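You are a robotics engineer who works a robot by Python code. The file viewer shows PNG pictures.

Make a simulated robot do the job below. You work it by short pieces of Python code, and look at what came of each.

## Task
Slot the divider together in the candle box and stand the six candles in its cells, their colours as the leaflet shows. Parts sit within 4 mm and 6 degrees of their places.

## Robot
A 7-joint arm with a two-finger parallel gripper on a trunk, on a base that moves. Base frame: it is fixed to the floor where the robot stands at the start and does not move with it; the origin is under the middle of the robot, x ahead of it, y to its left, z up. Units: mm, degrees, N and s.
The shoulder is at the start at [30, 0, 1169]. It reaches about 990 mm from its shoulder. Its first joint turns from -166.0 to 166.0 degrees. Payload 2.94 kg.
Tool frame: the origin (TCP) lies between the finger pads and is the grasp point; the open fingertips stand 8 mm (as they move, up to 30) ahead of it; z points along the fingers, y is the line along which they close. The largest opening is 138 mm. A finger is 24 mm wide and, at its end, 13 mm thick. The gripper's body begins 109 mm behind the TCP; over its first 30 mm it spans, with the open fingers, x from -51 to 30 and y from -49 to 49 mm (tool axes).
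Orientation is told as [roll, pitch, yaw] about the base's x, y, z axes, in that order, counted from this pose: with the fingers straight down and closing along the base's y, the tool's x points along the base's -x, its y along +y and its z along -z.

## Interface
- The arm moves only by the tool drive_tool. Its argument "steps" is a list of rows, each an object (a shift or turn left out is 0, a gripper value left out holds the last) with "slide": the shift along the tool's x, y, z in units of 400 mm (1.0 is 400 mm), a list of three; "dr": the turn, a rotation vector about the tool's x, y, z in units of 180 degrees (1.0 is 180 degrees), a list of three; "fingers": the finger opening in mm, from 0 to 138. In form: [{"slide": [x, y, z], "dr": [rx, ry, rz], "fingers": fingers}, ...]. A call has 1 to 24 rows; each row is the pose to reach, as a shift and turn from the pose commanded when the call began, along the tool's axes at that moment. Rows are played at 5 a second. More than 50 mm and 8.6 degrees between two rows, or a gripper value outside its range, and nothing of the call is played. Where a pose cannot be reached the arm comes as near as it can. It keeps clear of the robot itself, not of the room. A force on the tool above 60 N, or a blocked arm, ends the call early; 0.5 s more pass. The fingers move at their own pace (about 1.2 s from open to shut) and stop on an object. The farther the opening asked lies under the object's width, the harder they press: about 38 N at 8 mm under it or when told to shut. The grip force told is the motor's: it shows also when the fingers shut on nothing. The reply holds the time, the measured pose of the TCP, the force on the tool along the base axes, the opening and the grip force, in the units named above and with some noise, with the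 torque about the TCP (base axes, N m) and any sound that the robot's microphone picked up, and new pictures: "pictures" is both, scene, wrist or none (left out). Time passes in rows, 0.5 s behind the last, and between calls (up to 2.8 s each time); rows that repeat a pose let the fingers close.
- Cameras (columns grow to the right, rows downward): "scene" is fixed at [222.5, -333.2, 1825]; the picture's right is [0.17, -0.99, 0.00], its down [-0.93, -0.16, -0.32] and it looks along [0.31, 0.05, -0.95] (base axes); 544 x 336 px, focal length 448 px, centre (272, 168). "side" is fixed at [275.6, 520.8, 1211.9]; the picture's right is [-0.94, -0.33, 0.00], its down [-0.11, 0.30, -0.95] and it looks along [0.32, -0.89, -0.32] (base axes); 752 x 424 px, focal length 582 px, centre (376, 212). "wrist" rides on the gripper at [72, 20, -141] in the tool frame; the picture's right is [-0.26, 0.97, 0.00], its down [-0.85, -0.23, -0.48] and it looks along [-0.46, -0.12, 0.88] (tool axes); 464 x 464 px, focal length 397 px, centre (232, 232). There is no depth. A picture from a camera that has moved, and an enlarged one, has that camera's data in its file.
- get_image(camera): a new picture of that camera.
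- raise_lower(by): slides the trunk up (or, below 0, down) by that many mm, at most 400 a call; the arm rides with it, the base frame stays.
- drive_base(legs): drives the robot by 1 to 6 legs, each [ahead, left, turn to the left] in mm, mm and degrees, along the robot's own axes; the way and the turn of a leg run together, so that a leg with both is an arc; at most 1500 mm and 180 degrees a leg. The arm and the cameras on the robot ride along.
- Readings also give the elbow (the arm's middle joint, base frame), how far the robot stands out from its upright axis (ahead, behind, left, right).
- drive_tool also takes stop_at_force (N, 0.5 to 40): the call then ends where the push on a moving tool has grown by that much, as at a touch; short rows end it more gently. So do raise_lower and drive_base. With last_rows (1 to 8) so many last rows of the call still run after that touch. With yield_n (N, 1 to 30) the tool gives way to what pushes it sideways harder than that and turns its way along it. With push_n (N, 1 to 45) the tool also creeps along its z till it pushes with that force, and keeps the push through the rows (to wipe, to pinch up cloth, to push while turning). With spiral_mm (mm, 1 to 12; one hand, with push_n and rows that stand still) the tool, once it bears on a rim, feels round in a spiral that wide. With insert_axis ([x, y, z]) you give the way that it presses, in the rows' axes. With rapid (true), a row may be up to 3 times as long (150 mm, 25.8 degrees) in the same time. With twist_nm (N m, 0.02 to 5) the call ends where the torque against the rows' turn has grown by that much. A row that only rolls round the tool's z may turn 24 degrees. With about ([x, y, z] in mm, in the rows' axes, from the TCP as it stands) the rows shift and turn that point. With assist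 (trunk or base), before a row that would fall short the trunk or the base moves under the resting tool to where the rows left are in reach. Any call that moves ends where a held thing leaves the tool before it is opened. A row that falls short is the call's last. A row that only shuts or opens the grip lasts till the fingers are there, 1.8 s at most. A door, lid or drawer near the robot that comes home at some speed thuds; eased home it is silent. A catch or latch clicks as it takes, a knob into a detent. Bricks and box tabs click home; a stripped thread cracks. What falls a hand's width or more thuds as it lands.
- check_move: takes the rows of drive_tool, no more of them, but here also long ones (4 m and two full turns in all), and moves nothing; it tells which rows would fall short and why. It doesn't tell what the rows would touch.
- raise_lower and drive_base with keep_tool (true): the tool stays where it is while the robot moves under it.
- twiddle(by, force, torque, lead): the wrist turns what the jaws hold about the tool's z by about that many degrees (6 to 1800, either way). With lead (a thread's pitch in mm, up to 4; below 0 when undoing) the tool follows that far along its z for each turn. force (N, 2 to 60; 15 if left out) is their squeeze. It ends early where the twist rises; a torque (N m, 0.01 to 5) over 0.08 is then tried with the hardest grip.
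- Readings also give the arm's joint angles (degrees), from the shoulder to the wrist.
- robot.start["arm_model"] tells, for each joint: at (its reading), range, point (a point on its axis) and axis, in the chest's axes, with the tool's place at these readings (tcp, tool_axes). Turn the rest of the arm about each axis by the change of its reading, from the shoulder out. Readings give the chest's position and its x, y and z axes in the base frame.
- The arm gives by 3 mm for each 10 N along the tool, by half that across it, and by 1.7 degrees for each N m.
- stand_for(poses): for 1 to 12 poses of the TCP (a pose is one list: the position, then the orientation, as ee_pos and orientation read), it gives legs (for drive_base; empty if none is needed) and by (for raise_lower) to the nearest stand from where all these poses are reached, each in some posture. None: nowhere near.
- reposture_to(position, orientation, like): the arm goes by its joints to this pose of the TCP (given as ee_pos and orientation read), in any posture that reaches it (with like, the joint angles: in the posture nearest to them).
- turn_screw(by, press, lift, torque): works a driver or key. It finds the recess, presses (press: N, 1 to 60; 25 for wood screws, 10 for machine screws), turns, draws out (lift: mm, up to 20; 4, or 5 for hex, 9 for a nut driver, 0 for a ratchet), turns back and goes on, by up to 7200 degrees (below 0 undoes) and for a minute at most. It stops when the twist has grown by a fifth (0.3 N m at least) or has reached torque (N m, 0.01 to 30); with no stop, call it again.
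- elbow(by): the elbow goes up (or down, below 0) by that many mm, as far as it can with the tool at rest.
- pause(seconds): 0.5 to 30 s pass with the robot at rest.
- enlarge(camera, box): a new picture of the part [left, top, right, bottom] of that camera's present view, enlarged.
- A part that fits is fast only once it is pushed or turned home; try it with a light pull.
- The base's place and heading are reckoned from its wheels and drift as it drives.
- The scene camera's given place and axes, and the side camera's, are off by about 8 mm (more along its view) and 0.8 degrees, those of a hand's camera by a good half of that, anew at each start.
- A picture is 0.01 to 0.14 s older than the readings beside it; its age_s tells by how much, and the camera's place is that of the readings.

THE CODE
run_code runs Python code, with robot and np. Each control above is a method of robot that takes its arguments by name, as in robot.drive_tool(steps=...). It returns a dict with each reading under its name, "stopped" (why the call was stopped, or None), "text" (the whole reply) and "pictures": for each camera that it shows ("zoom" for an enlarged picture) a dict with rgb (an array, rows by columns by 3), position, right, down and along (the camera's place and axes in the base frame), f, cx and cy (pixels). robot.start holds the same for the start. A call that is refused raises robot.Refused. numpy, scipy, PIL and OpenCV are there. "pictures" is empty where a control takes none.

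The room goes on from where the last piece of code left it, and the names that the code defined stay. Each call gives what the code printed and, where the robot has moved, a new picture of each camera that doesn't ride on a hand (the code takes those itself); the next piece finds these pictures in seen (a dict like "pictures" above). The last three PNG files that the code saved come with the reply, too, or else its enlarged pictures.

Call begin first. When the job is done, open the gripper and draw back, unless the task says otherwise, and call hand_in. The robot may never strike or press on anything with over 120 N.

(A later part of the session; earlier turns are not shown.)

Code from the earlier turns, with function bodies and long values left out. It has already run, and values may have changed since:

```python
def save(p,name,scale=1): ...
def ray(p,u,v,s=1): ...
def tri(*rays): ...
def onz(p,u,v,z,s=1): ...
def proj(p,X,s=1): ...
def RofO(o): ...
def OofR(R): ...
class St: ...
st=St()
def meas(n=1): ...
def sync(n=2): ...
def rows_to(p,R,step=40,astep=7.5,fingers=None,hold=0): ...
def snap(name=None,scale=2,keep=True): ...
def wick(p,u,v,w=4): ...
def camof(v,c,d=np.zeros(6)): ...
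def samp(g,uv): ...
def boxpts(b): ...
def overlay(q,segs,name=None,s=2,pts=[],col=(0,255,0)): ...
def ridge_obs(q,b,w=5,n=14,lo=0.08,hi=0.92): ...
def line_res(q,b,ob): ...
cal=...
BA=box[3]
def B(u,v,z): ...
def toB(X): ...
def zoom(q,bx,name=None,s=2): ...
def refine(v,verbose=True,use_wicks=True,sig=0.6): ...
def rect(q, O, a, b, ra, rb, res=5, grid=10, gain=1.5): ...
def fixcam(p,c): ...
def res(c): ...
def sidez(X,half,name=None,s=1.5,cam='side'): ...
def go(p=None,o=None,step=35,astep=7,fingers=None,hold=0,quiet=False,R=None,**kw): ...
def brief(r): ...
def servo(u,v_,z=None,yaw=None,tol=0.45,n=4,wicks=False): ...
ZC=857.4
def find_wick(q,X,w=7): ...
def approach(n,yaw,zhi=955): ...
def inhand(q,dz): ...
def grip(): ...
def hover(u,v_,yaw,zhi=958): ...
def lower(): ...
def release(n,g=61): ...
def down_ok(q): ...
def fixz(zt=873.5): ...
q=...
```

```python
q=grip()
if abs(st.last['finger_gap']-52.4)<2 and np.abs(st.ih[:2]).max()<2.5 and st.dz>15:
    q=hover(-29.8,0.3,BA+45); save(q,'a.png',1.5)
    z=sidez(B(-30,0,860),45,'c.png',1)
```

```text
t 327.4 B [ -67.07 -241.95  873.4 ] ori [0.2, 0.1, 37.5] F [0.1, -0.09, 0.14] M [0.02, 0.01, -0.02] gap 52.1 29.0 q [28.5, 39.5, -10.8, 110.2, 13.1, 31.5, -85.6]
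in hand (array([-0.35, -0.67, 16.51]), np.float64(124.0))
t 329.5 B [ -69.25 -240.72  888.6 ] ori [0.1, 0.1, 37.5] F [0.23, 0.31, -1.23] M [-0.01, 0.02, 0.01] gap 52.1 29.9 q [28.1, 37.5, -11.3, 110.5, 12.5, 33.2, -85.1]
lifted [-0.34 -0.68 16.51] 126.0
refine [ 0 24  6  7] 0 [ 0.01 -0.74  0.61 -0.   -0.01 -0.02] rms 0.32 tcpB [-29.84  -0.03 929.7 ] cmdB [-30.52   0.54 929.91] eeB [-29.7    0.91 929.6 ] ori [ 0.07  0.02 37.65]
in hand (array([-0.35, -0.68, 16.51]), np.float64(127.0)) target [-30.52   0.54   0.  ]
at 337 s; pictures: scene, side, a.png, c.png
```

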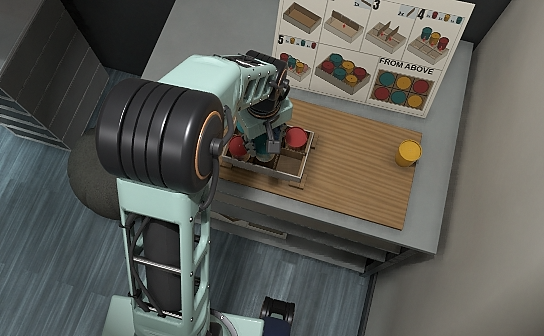

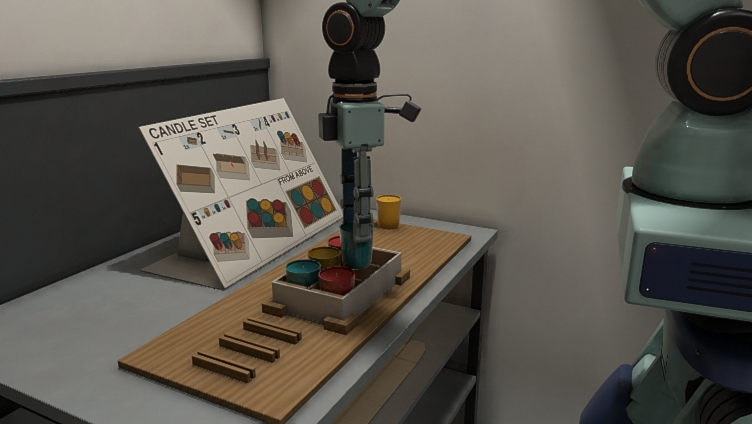

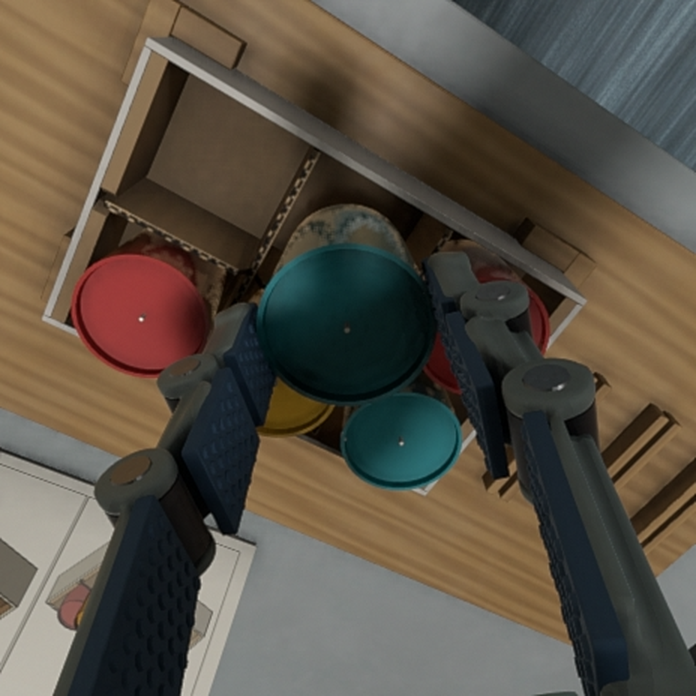

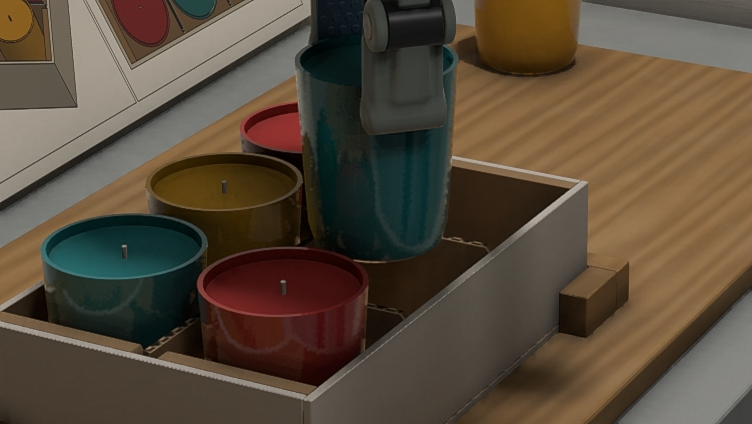

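```python
q=lower(); z=sidez(B(-30,0,850),35,'c.png',1.5); save(q,'a.png',1.5); print(down_ok(q))
```

```text
t 339.7 B [-31.12   1.73 890.5 ] ori [0.1, 0.1, 37.5] F [0.17, -0.2, -2.01] M [-0.01, 0.02, 0.0] gap 52.1 29.0 q [-1.5, 34.7, -8.6, 115.1, 9.5, 31.0, -51.3]
refine [ 1 21  7  5] 0 [-0.16 -2.36 -0.14 -0.    0.   -0.01] rms 0.37 tcpB [-30.06   0.61 891.29] cmdB [-30.52   0.54 890.51] eeB [-31.13   1.83 890.6 ] ori [-0.02  0.03 37.63]
t 344.0 B [-31.02   1.74 876.3 ] ori [0.1, 0.0, 37.5] F [0.9, -0.2, -0.3] M [0.01, -0.03, -0.01] gap 52.1 29.4 q [-1.0, 36.7, -7.9, 115.0, 9.8, 29.0, -51.5]
   >> stopped in row 10: the force on the tool changed by as much as was asked; the commanded pose now lies on the row's line, as far along as the tool got
refine [ 0 14  8  6] 0 [ 0.08  0.02  0.09  0.   -0.   -0.01] rms 0.27 tcpB [-30.05   0.99 876.01] cmdB [-30.52   0.54 876.3 ] eeB [-31.02   1.74 876.3 ] ori [ 0.02 -0.06 37.64]
in hand [-0.35 -0.68 16.51] wick in box [-29.31   0.78 859.49] None
True
at 345 s; pictures: scene, side, c.png, a.png
```

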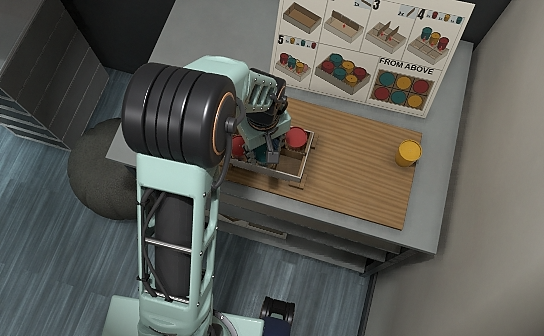

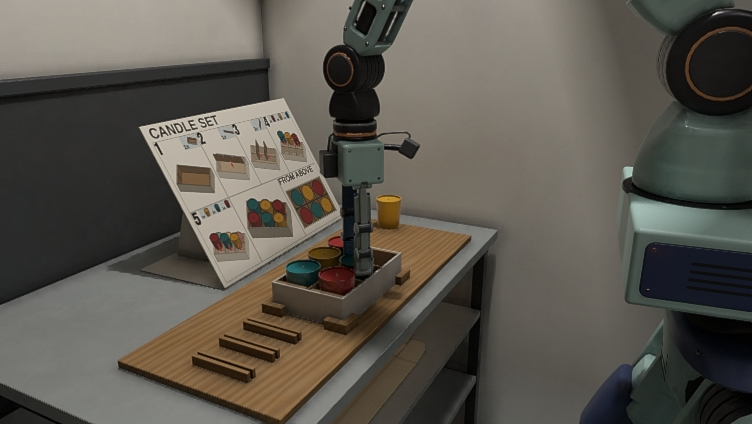

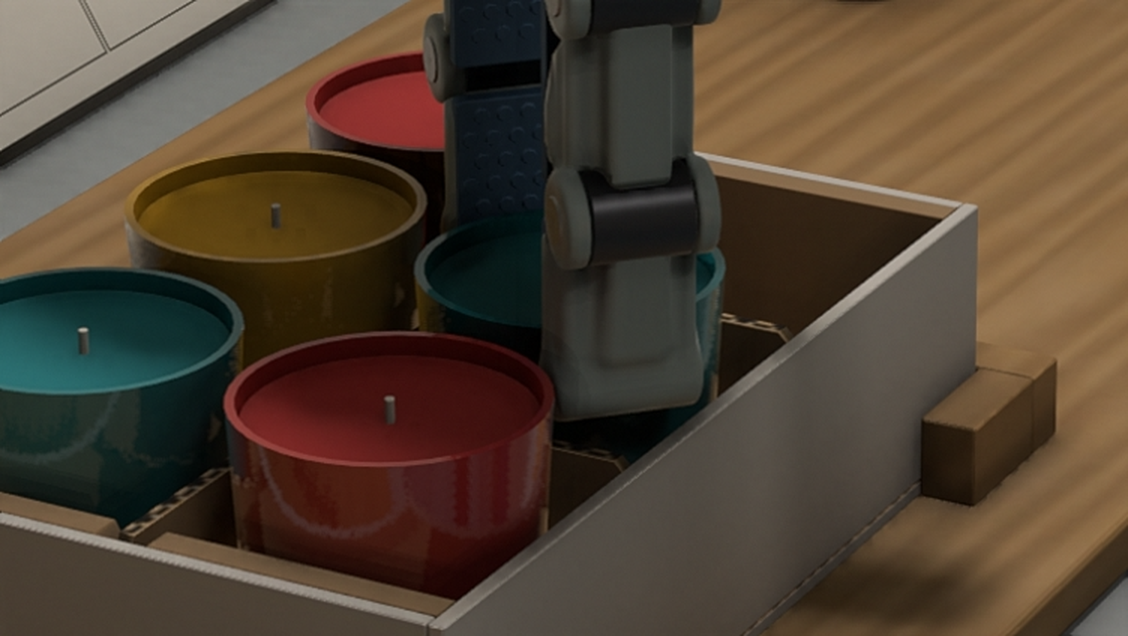

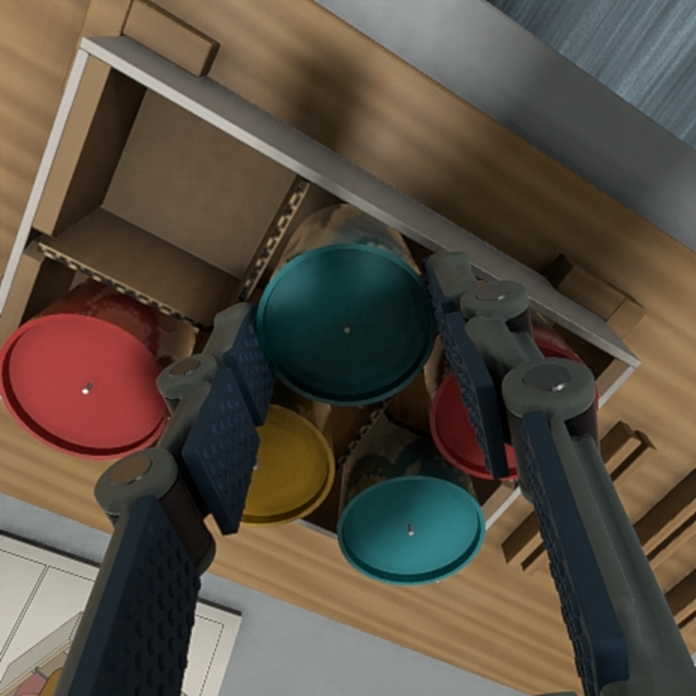

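```python
q=release('T2',g=60); save(q,'b.png',1.5)
c=robot.check_move(steps=rows_to([649.3,-604,955],RofO([0,0,BA+15]))+rows_to([649.3,-604,873],RofO([0,0,BA+15]),step=1000,astep=1000))['text']; print(c)
if 'every' in c:
    q=approach('Y2',BA+15); fixz(); save(q,'a.png',1.5)
```

```text
refine [ 0 24  6  7] 0 [-0.67 -0.72  0.04 -0.   -0.   -0.01] rms 0.21 tcpB [-29.75  -0.81 930.35] cmdB [-30.52   0.54 931.3 ] eeB [-30.39  -0.7  929.3 ] ori [ 0.08 -0.05 37.64]
T2 stands at [-29.59   0.27 860.3 ] 99.0
every row is in reach
905 wick [  74.48 -326.51  857.4 ] 185.0 err [ 0.46 -0.65  0.  ] tcp z 904.7 904.0
873.2 wick [  75.1  -325.88  857.4 ] 109.0 err [ 1.63 -1.18  0.  ] tcp z 873.7 872.0
873.2 wick [  75.23 -325.97  857.4 ] 63.0 err [-0.39 -0.    0.  ] tcp z 873.4 872.0
z 872.771192259592
z 872.7711634521315
z 874.2898561217767
offset (array([-0.46, -0.29, 16.89]), np.float64(63.0))
at 362 s; pictures: scene, side, b.png, a.png
```

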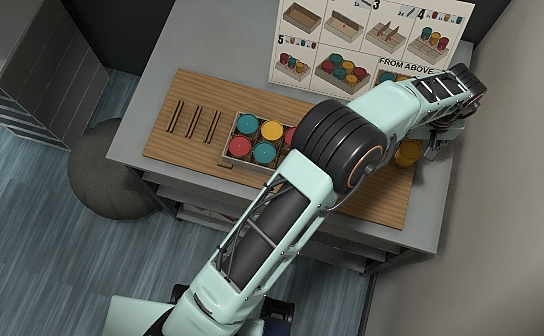

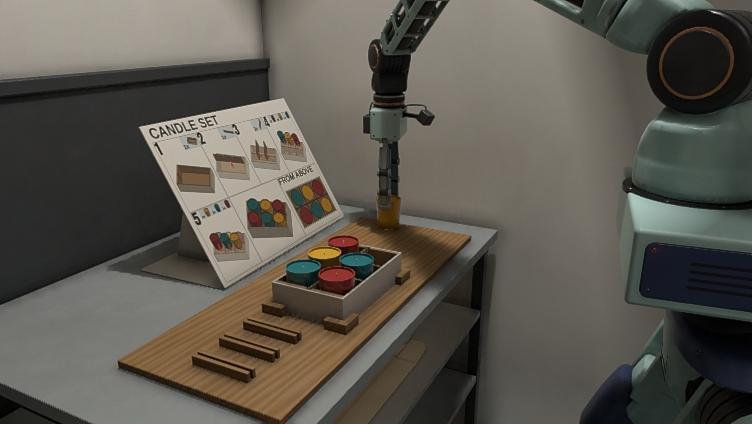

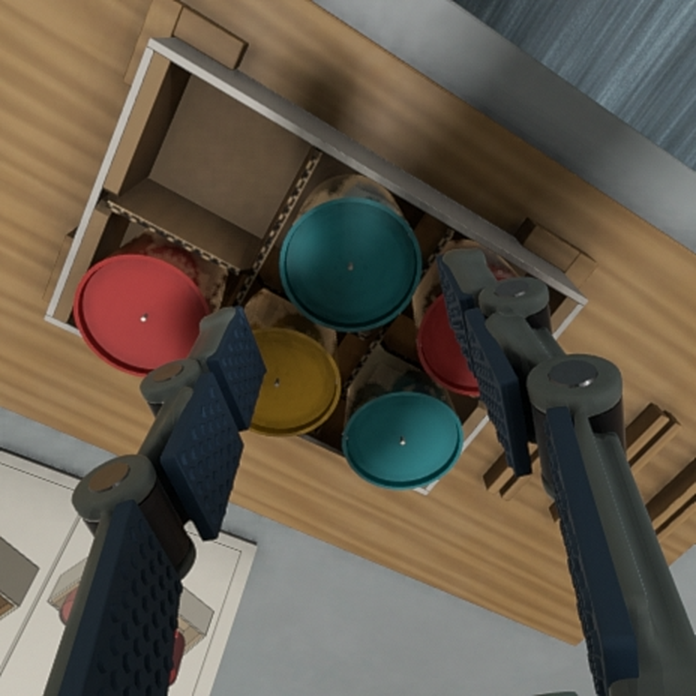

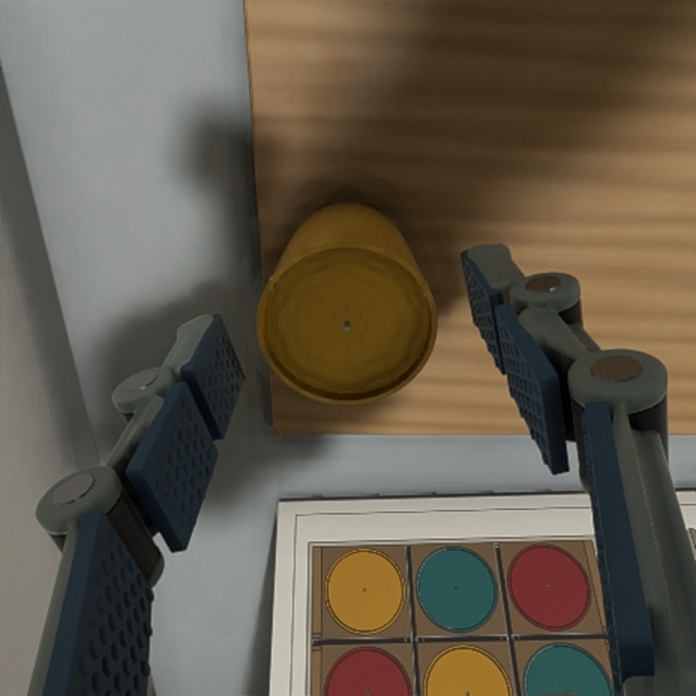

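```python
q=grip()
if abs(st.last['finger_gap']-52.4)<2 and np.abs(st.ih[:2]).max()<2.5 and st.dz>15:
    q=hover(-29.9,-59.8,BA+45); save(q,'a.png',1.5)
    z=sidez(B(-30,-60,860),45,'c.png',1)
```

```text
t 364.4 B [  74.32 -324.91  874.6 ] ori [-0.2, 0.2, 7.5] F [-0.23, 0.2, 0.1] M [0.0, 0.0, 0.02] gap 52.3 29.4 q [28.8, 59.5, -15.5, 68.2, 16.1, 54.3, -53.8]
in hand (array([-0.39, -0.6 , 17.01]), np.float64(83.0))
t 366.5 B [  73.74 -325.09  889.5 ] ori [-0.2, 0.3, 7.5] F [-0.26, -0.3, -1.55] M [0.02, -0.07, 0.01] gap 52.3 28.8 q [28.7, 58.2, -15.7, 68.1, 15.7, 55.7, -53.6]
lifted [-0.39 -0.61 17.01] 79.0
refine [ 4 12  9  2] 0 [ 0.35 -0.26  0.02 -0.   -0.01  0.  ] rms 0.18 tcpB [-30.09 -60.11 929.86] cmdB [-30.61 -59.65 930.41] eeB [-31.23 -59.52 929.4 ] ori [ 0.53  0.27 37.39]
in hand (array([-0.36, -0.65, 17.01]), np.float64(93.0)) target [-30.61 -59.65   0.  ]
at 374 s; pictures: scene, side, a.png, c.png
```

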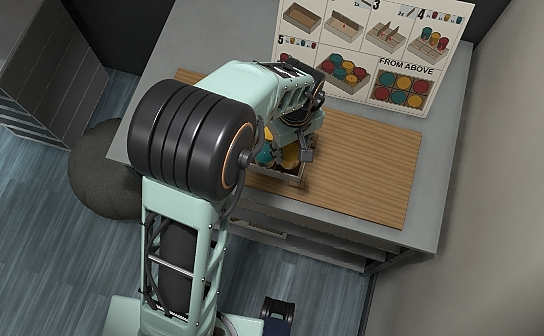

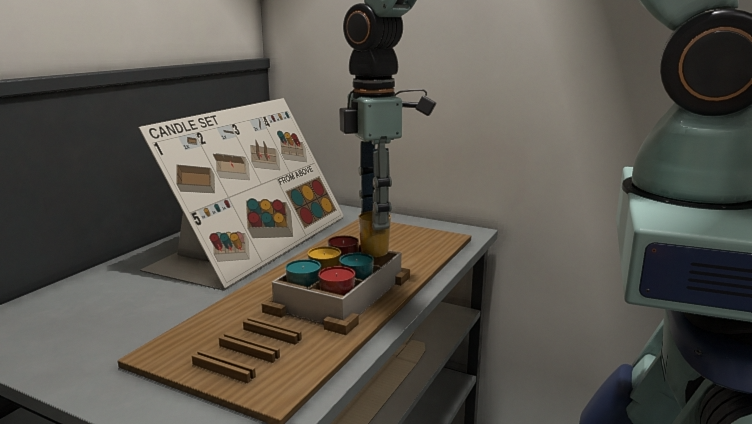

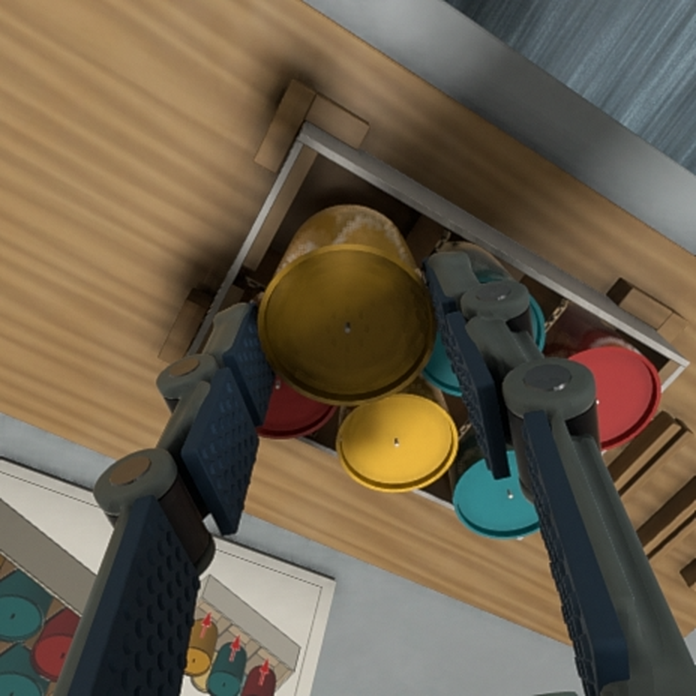

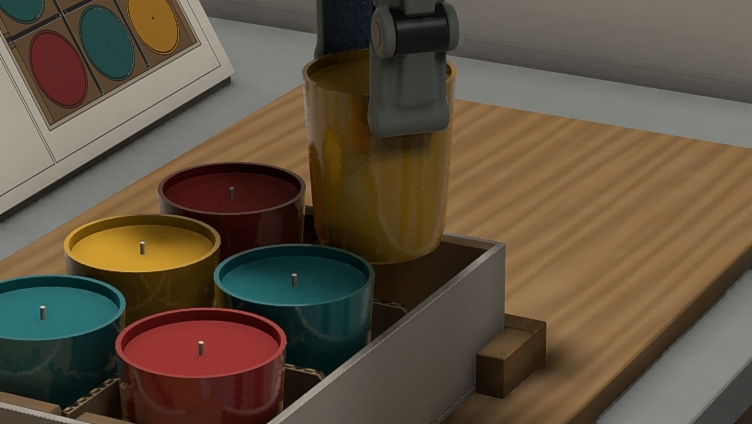

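```python
st.T[1]-=0.4
q=lower(); z=sidez(B(-30,-60,850),35,'c.png',1)
if down_ok(q):
    q=release('Y2',g=60)
    go(B(5,-20,985),[0,0,BA+15],fingers=138,hold=4)
    v=snap('a.png'); f1=refine(v,sig=1.2,use_wicks=False)
    go(B(0,10,1000),[0,0,BA+100],hold=2)
    v=snap('b.png'); f2=refine(v,sig=1.2,use_wicks=False)
    for u in (30,-30):
        for vv in (60,0,-60):
            X=B(u,vv,860.3); a,m1=wick(f1,*proj(f1,X),w=6); b,m2=wick(f2,*proj(f2,X),w=6)
            P,e=tri(ray(f1,*a),ray(f2,*b)); print(u,vv,toB(P),np.round(e,2),m1,m2)
```

```text
t 376.8 B [-30.53 -59.53 890.7 ] ori [0.4, 0.3, 37.4] F [0.43, 0.45, -0.96] M [-0.01, -0.01, -0.01] gap 52.3 29.7 q [6.1, 35.1, -8.9, 114.3, 9.8, 31.8, -59.2]
refine [ 3 10  7  0] 0 [-0.9   0.25 -0.09  0.    0.   -0.02] rms 0.24 tcpB [-30.43 -60.03 890.43] cmdB [-30.61 -59.65 891.01] eeB [-30.72 -59.55 890.7 ] ori [ 0.34  0.33 37.45]
t 380.4 B [-31.99 -58.41 876.4 ] ori [0.4, 0.3, 37.4] F [-0.6, 0.0, -0.1] M [-0.01, -0.02, 0.02] gap 52.3 29.7 q [6.4, 36.8, -8.4, 114.3, 10.1, 30.1, -59.4]
   >> stopped in row 6: the force on the tool changed by as much as was asked; the commanded pose now lies on the row's line, as far along as the tool got
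refine [4 9 5 1] 0 [ 1.48 -1.29 -0.67 -0.02 -0.01  0.01] rms 0.48 tcpB [-30.47 -59.32 877.17] cmdB [-30.61 -59.65 876.4 ] eeB [-31.99 -58.41 876.4 ] ori [ 0.43  0.3  37.36]
in hand [-0.58 -0.68 17.01] wick in box [-29.73 -59.37 860.15] None
refine [ 3 14 10  2] 0 [0.45 0.11 0.2  0.   0.   0.01] rms 0.23 tcpB [-30.19 -60.12 933.31] cmdB [-30.61 -59.65 931.4 ] eeB [-30.96 -57.77 932.9 ] ori [ 0.33  0.19 37.35]
Y2 stands at [-30.61 -59.02 860.3 ] 144.0
t 387.6 B [  4.41 -18.05 986.  ] ori [-0.2, 0.2, 7.3] F [0.24, -0.06, 0.3] M [-0.02, -0.01, -0.01] gap 137.6 0.0 q [-5.9, 28.4, -17.5, 105.8, 10.9, 47.5, -24.4]
refine [ 3 24 11 22] 0 [ 1.6  -1.02  0.42 -0.01 -0.    0.02] rms 0.37 tcpB [  6.28 -19.01 986.08] cmdB [  5. -20. 985.] eeB [  4.41 -18.05 986.1 ] ori [-0.19  0.2   7.39]
t 391.3 B [  -1.47   12.44 1001.  ] ori [0.1, 0.2, 92.7] F [0.03, -0.07, 0.12] M [0.0, 0.01, -0.03] gap 137.6 0.0 q [5.2, 25.4, 1.0, 106.3, -0.8, 48.4, -96.3]
refine [ 4  0 11 12] 0 [ 1.69 -1.63  0.31 -0.02 -0.01 -0.04] rms 1.91 tcpB [   0.31    9.94 1000.87] cmdB [  -0.   10. 1000.] eeB [  -1.37   12.45 1001.1 ] ori [ 0.09  0.07 92.43]
30 60 [ 28.9   60.8  861.18] [0.06 0.06] 210.0 243.0
30 0 [ 30.16  -0.26 860.42] [0.11 0.11] 105.0 138.0
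30 -60 [ 29.27 -59.28 860.64] [0.07 0.07] 408.0 274.0
-30 60 [-30.41  61.13 860.98] [0.03 0.03] 324.0 356.0
-30 0 [-29.64   0.36 861.08] [0.14 0.14] 224.0 281.0
-30 -60 [-30.7  -58.9  861.34] [0.14 0.14] 181.0 158.0
at 392 s; pictures: scene, side, c.png, a.png, b.png
```

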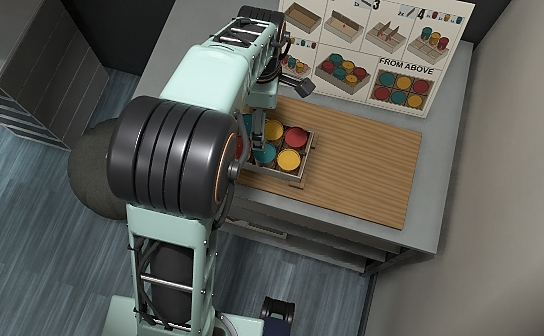

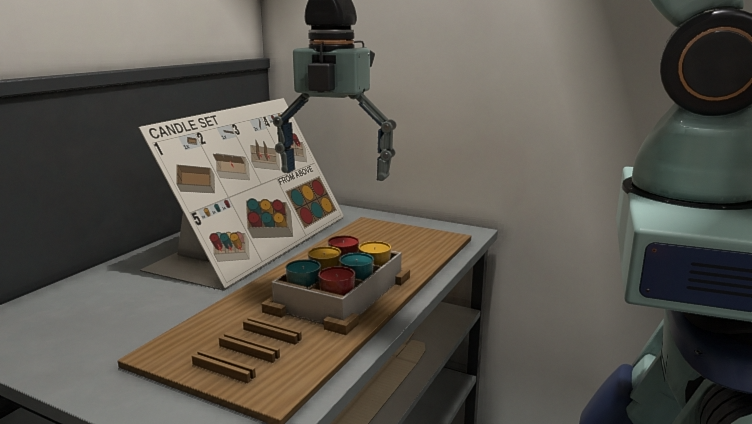

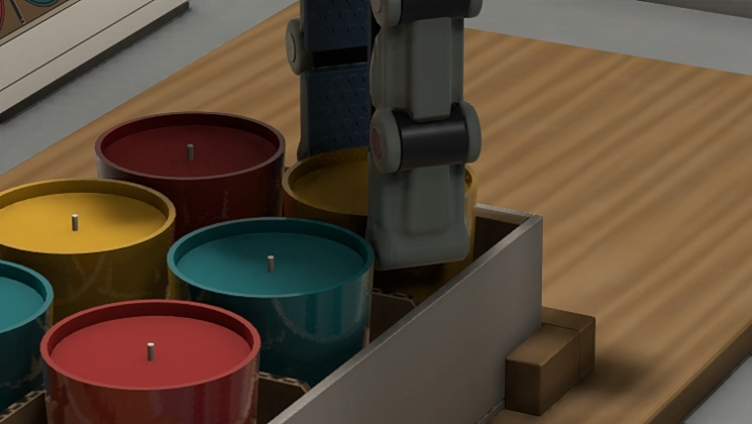

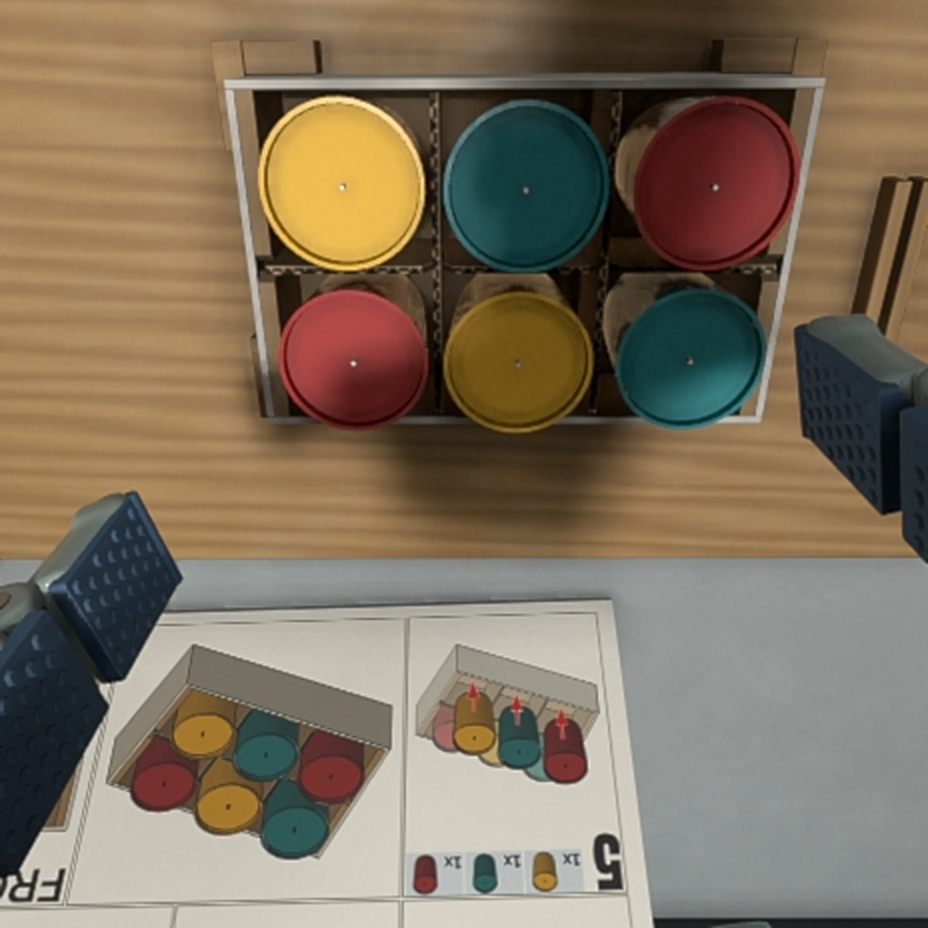

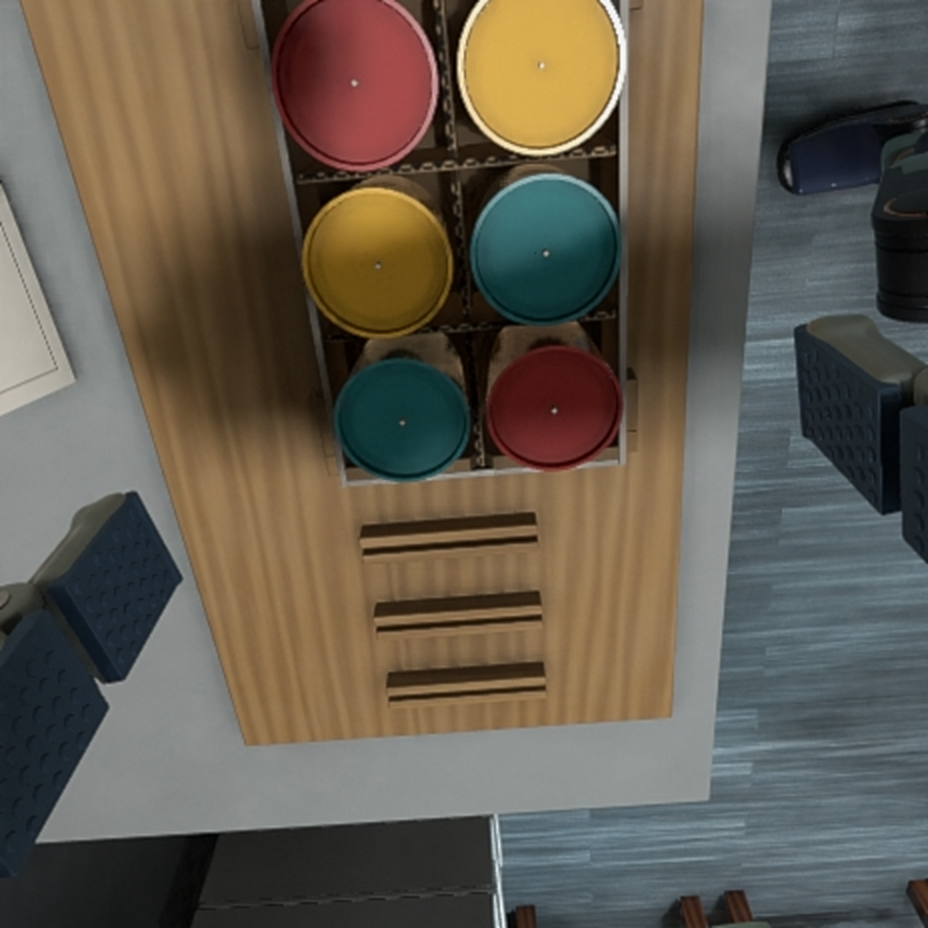

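```python
go(st.p+[0,0,70],step=25,quiet=True)
T=[470,60,1090]
c=robot.check_move(steps=rows_to(T,RofO([0,0,45])))['text']; print(c)
if 'every' in c: go(T,[0,0,45],step=30,hold=2)
robot.pause(seconds=2)
r=robot.enlarge(camera='scene',box=[205,50,445,198]); save(r['pictures']['zoom'],'a.png',2)
r=robot.enlarge(camera='side',box=[200,160,470,335]); save(r['pictures']['zoom'],'b.png',1.5)
```

```text
every row is in reach
t 395.8 B [-193.03  310.76 1090.  ] ori [-0.2, 0.1, 45.2] F [-0.25, 0.61, 0.17] M [0.06, -0.04, -0.02] gap 137.6 0.0 q [-31.5, 12.6, 12.2, 108.6, -3.4, 59.4, 0.0]
at 398 s; pictures: scene, side, a.png, b.png
```

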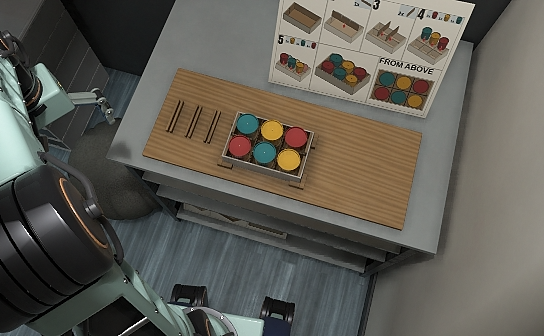

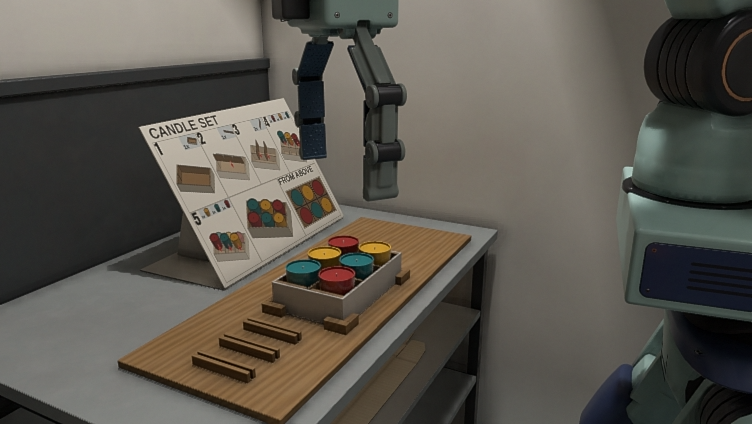

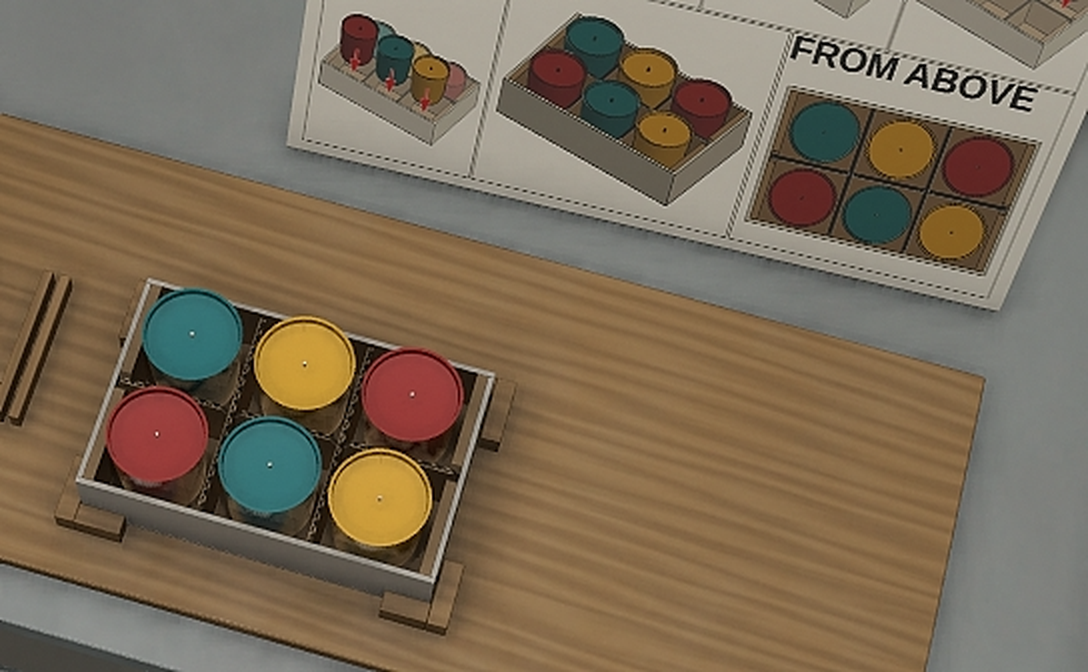

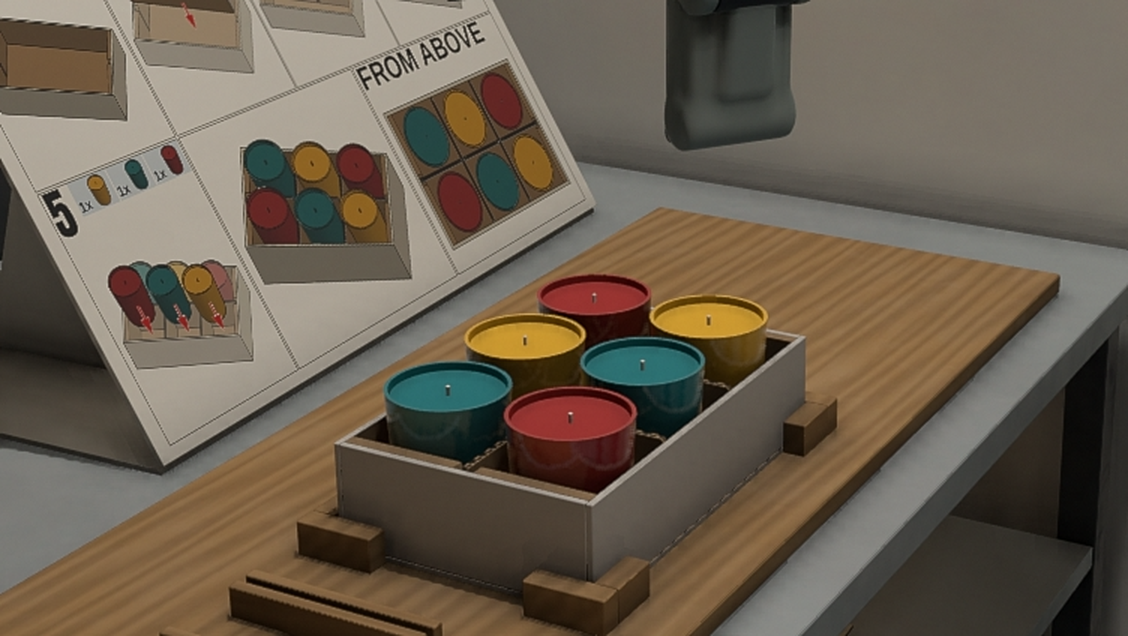

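Request:
hand_in()

```text
Handed in.
```

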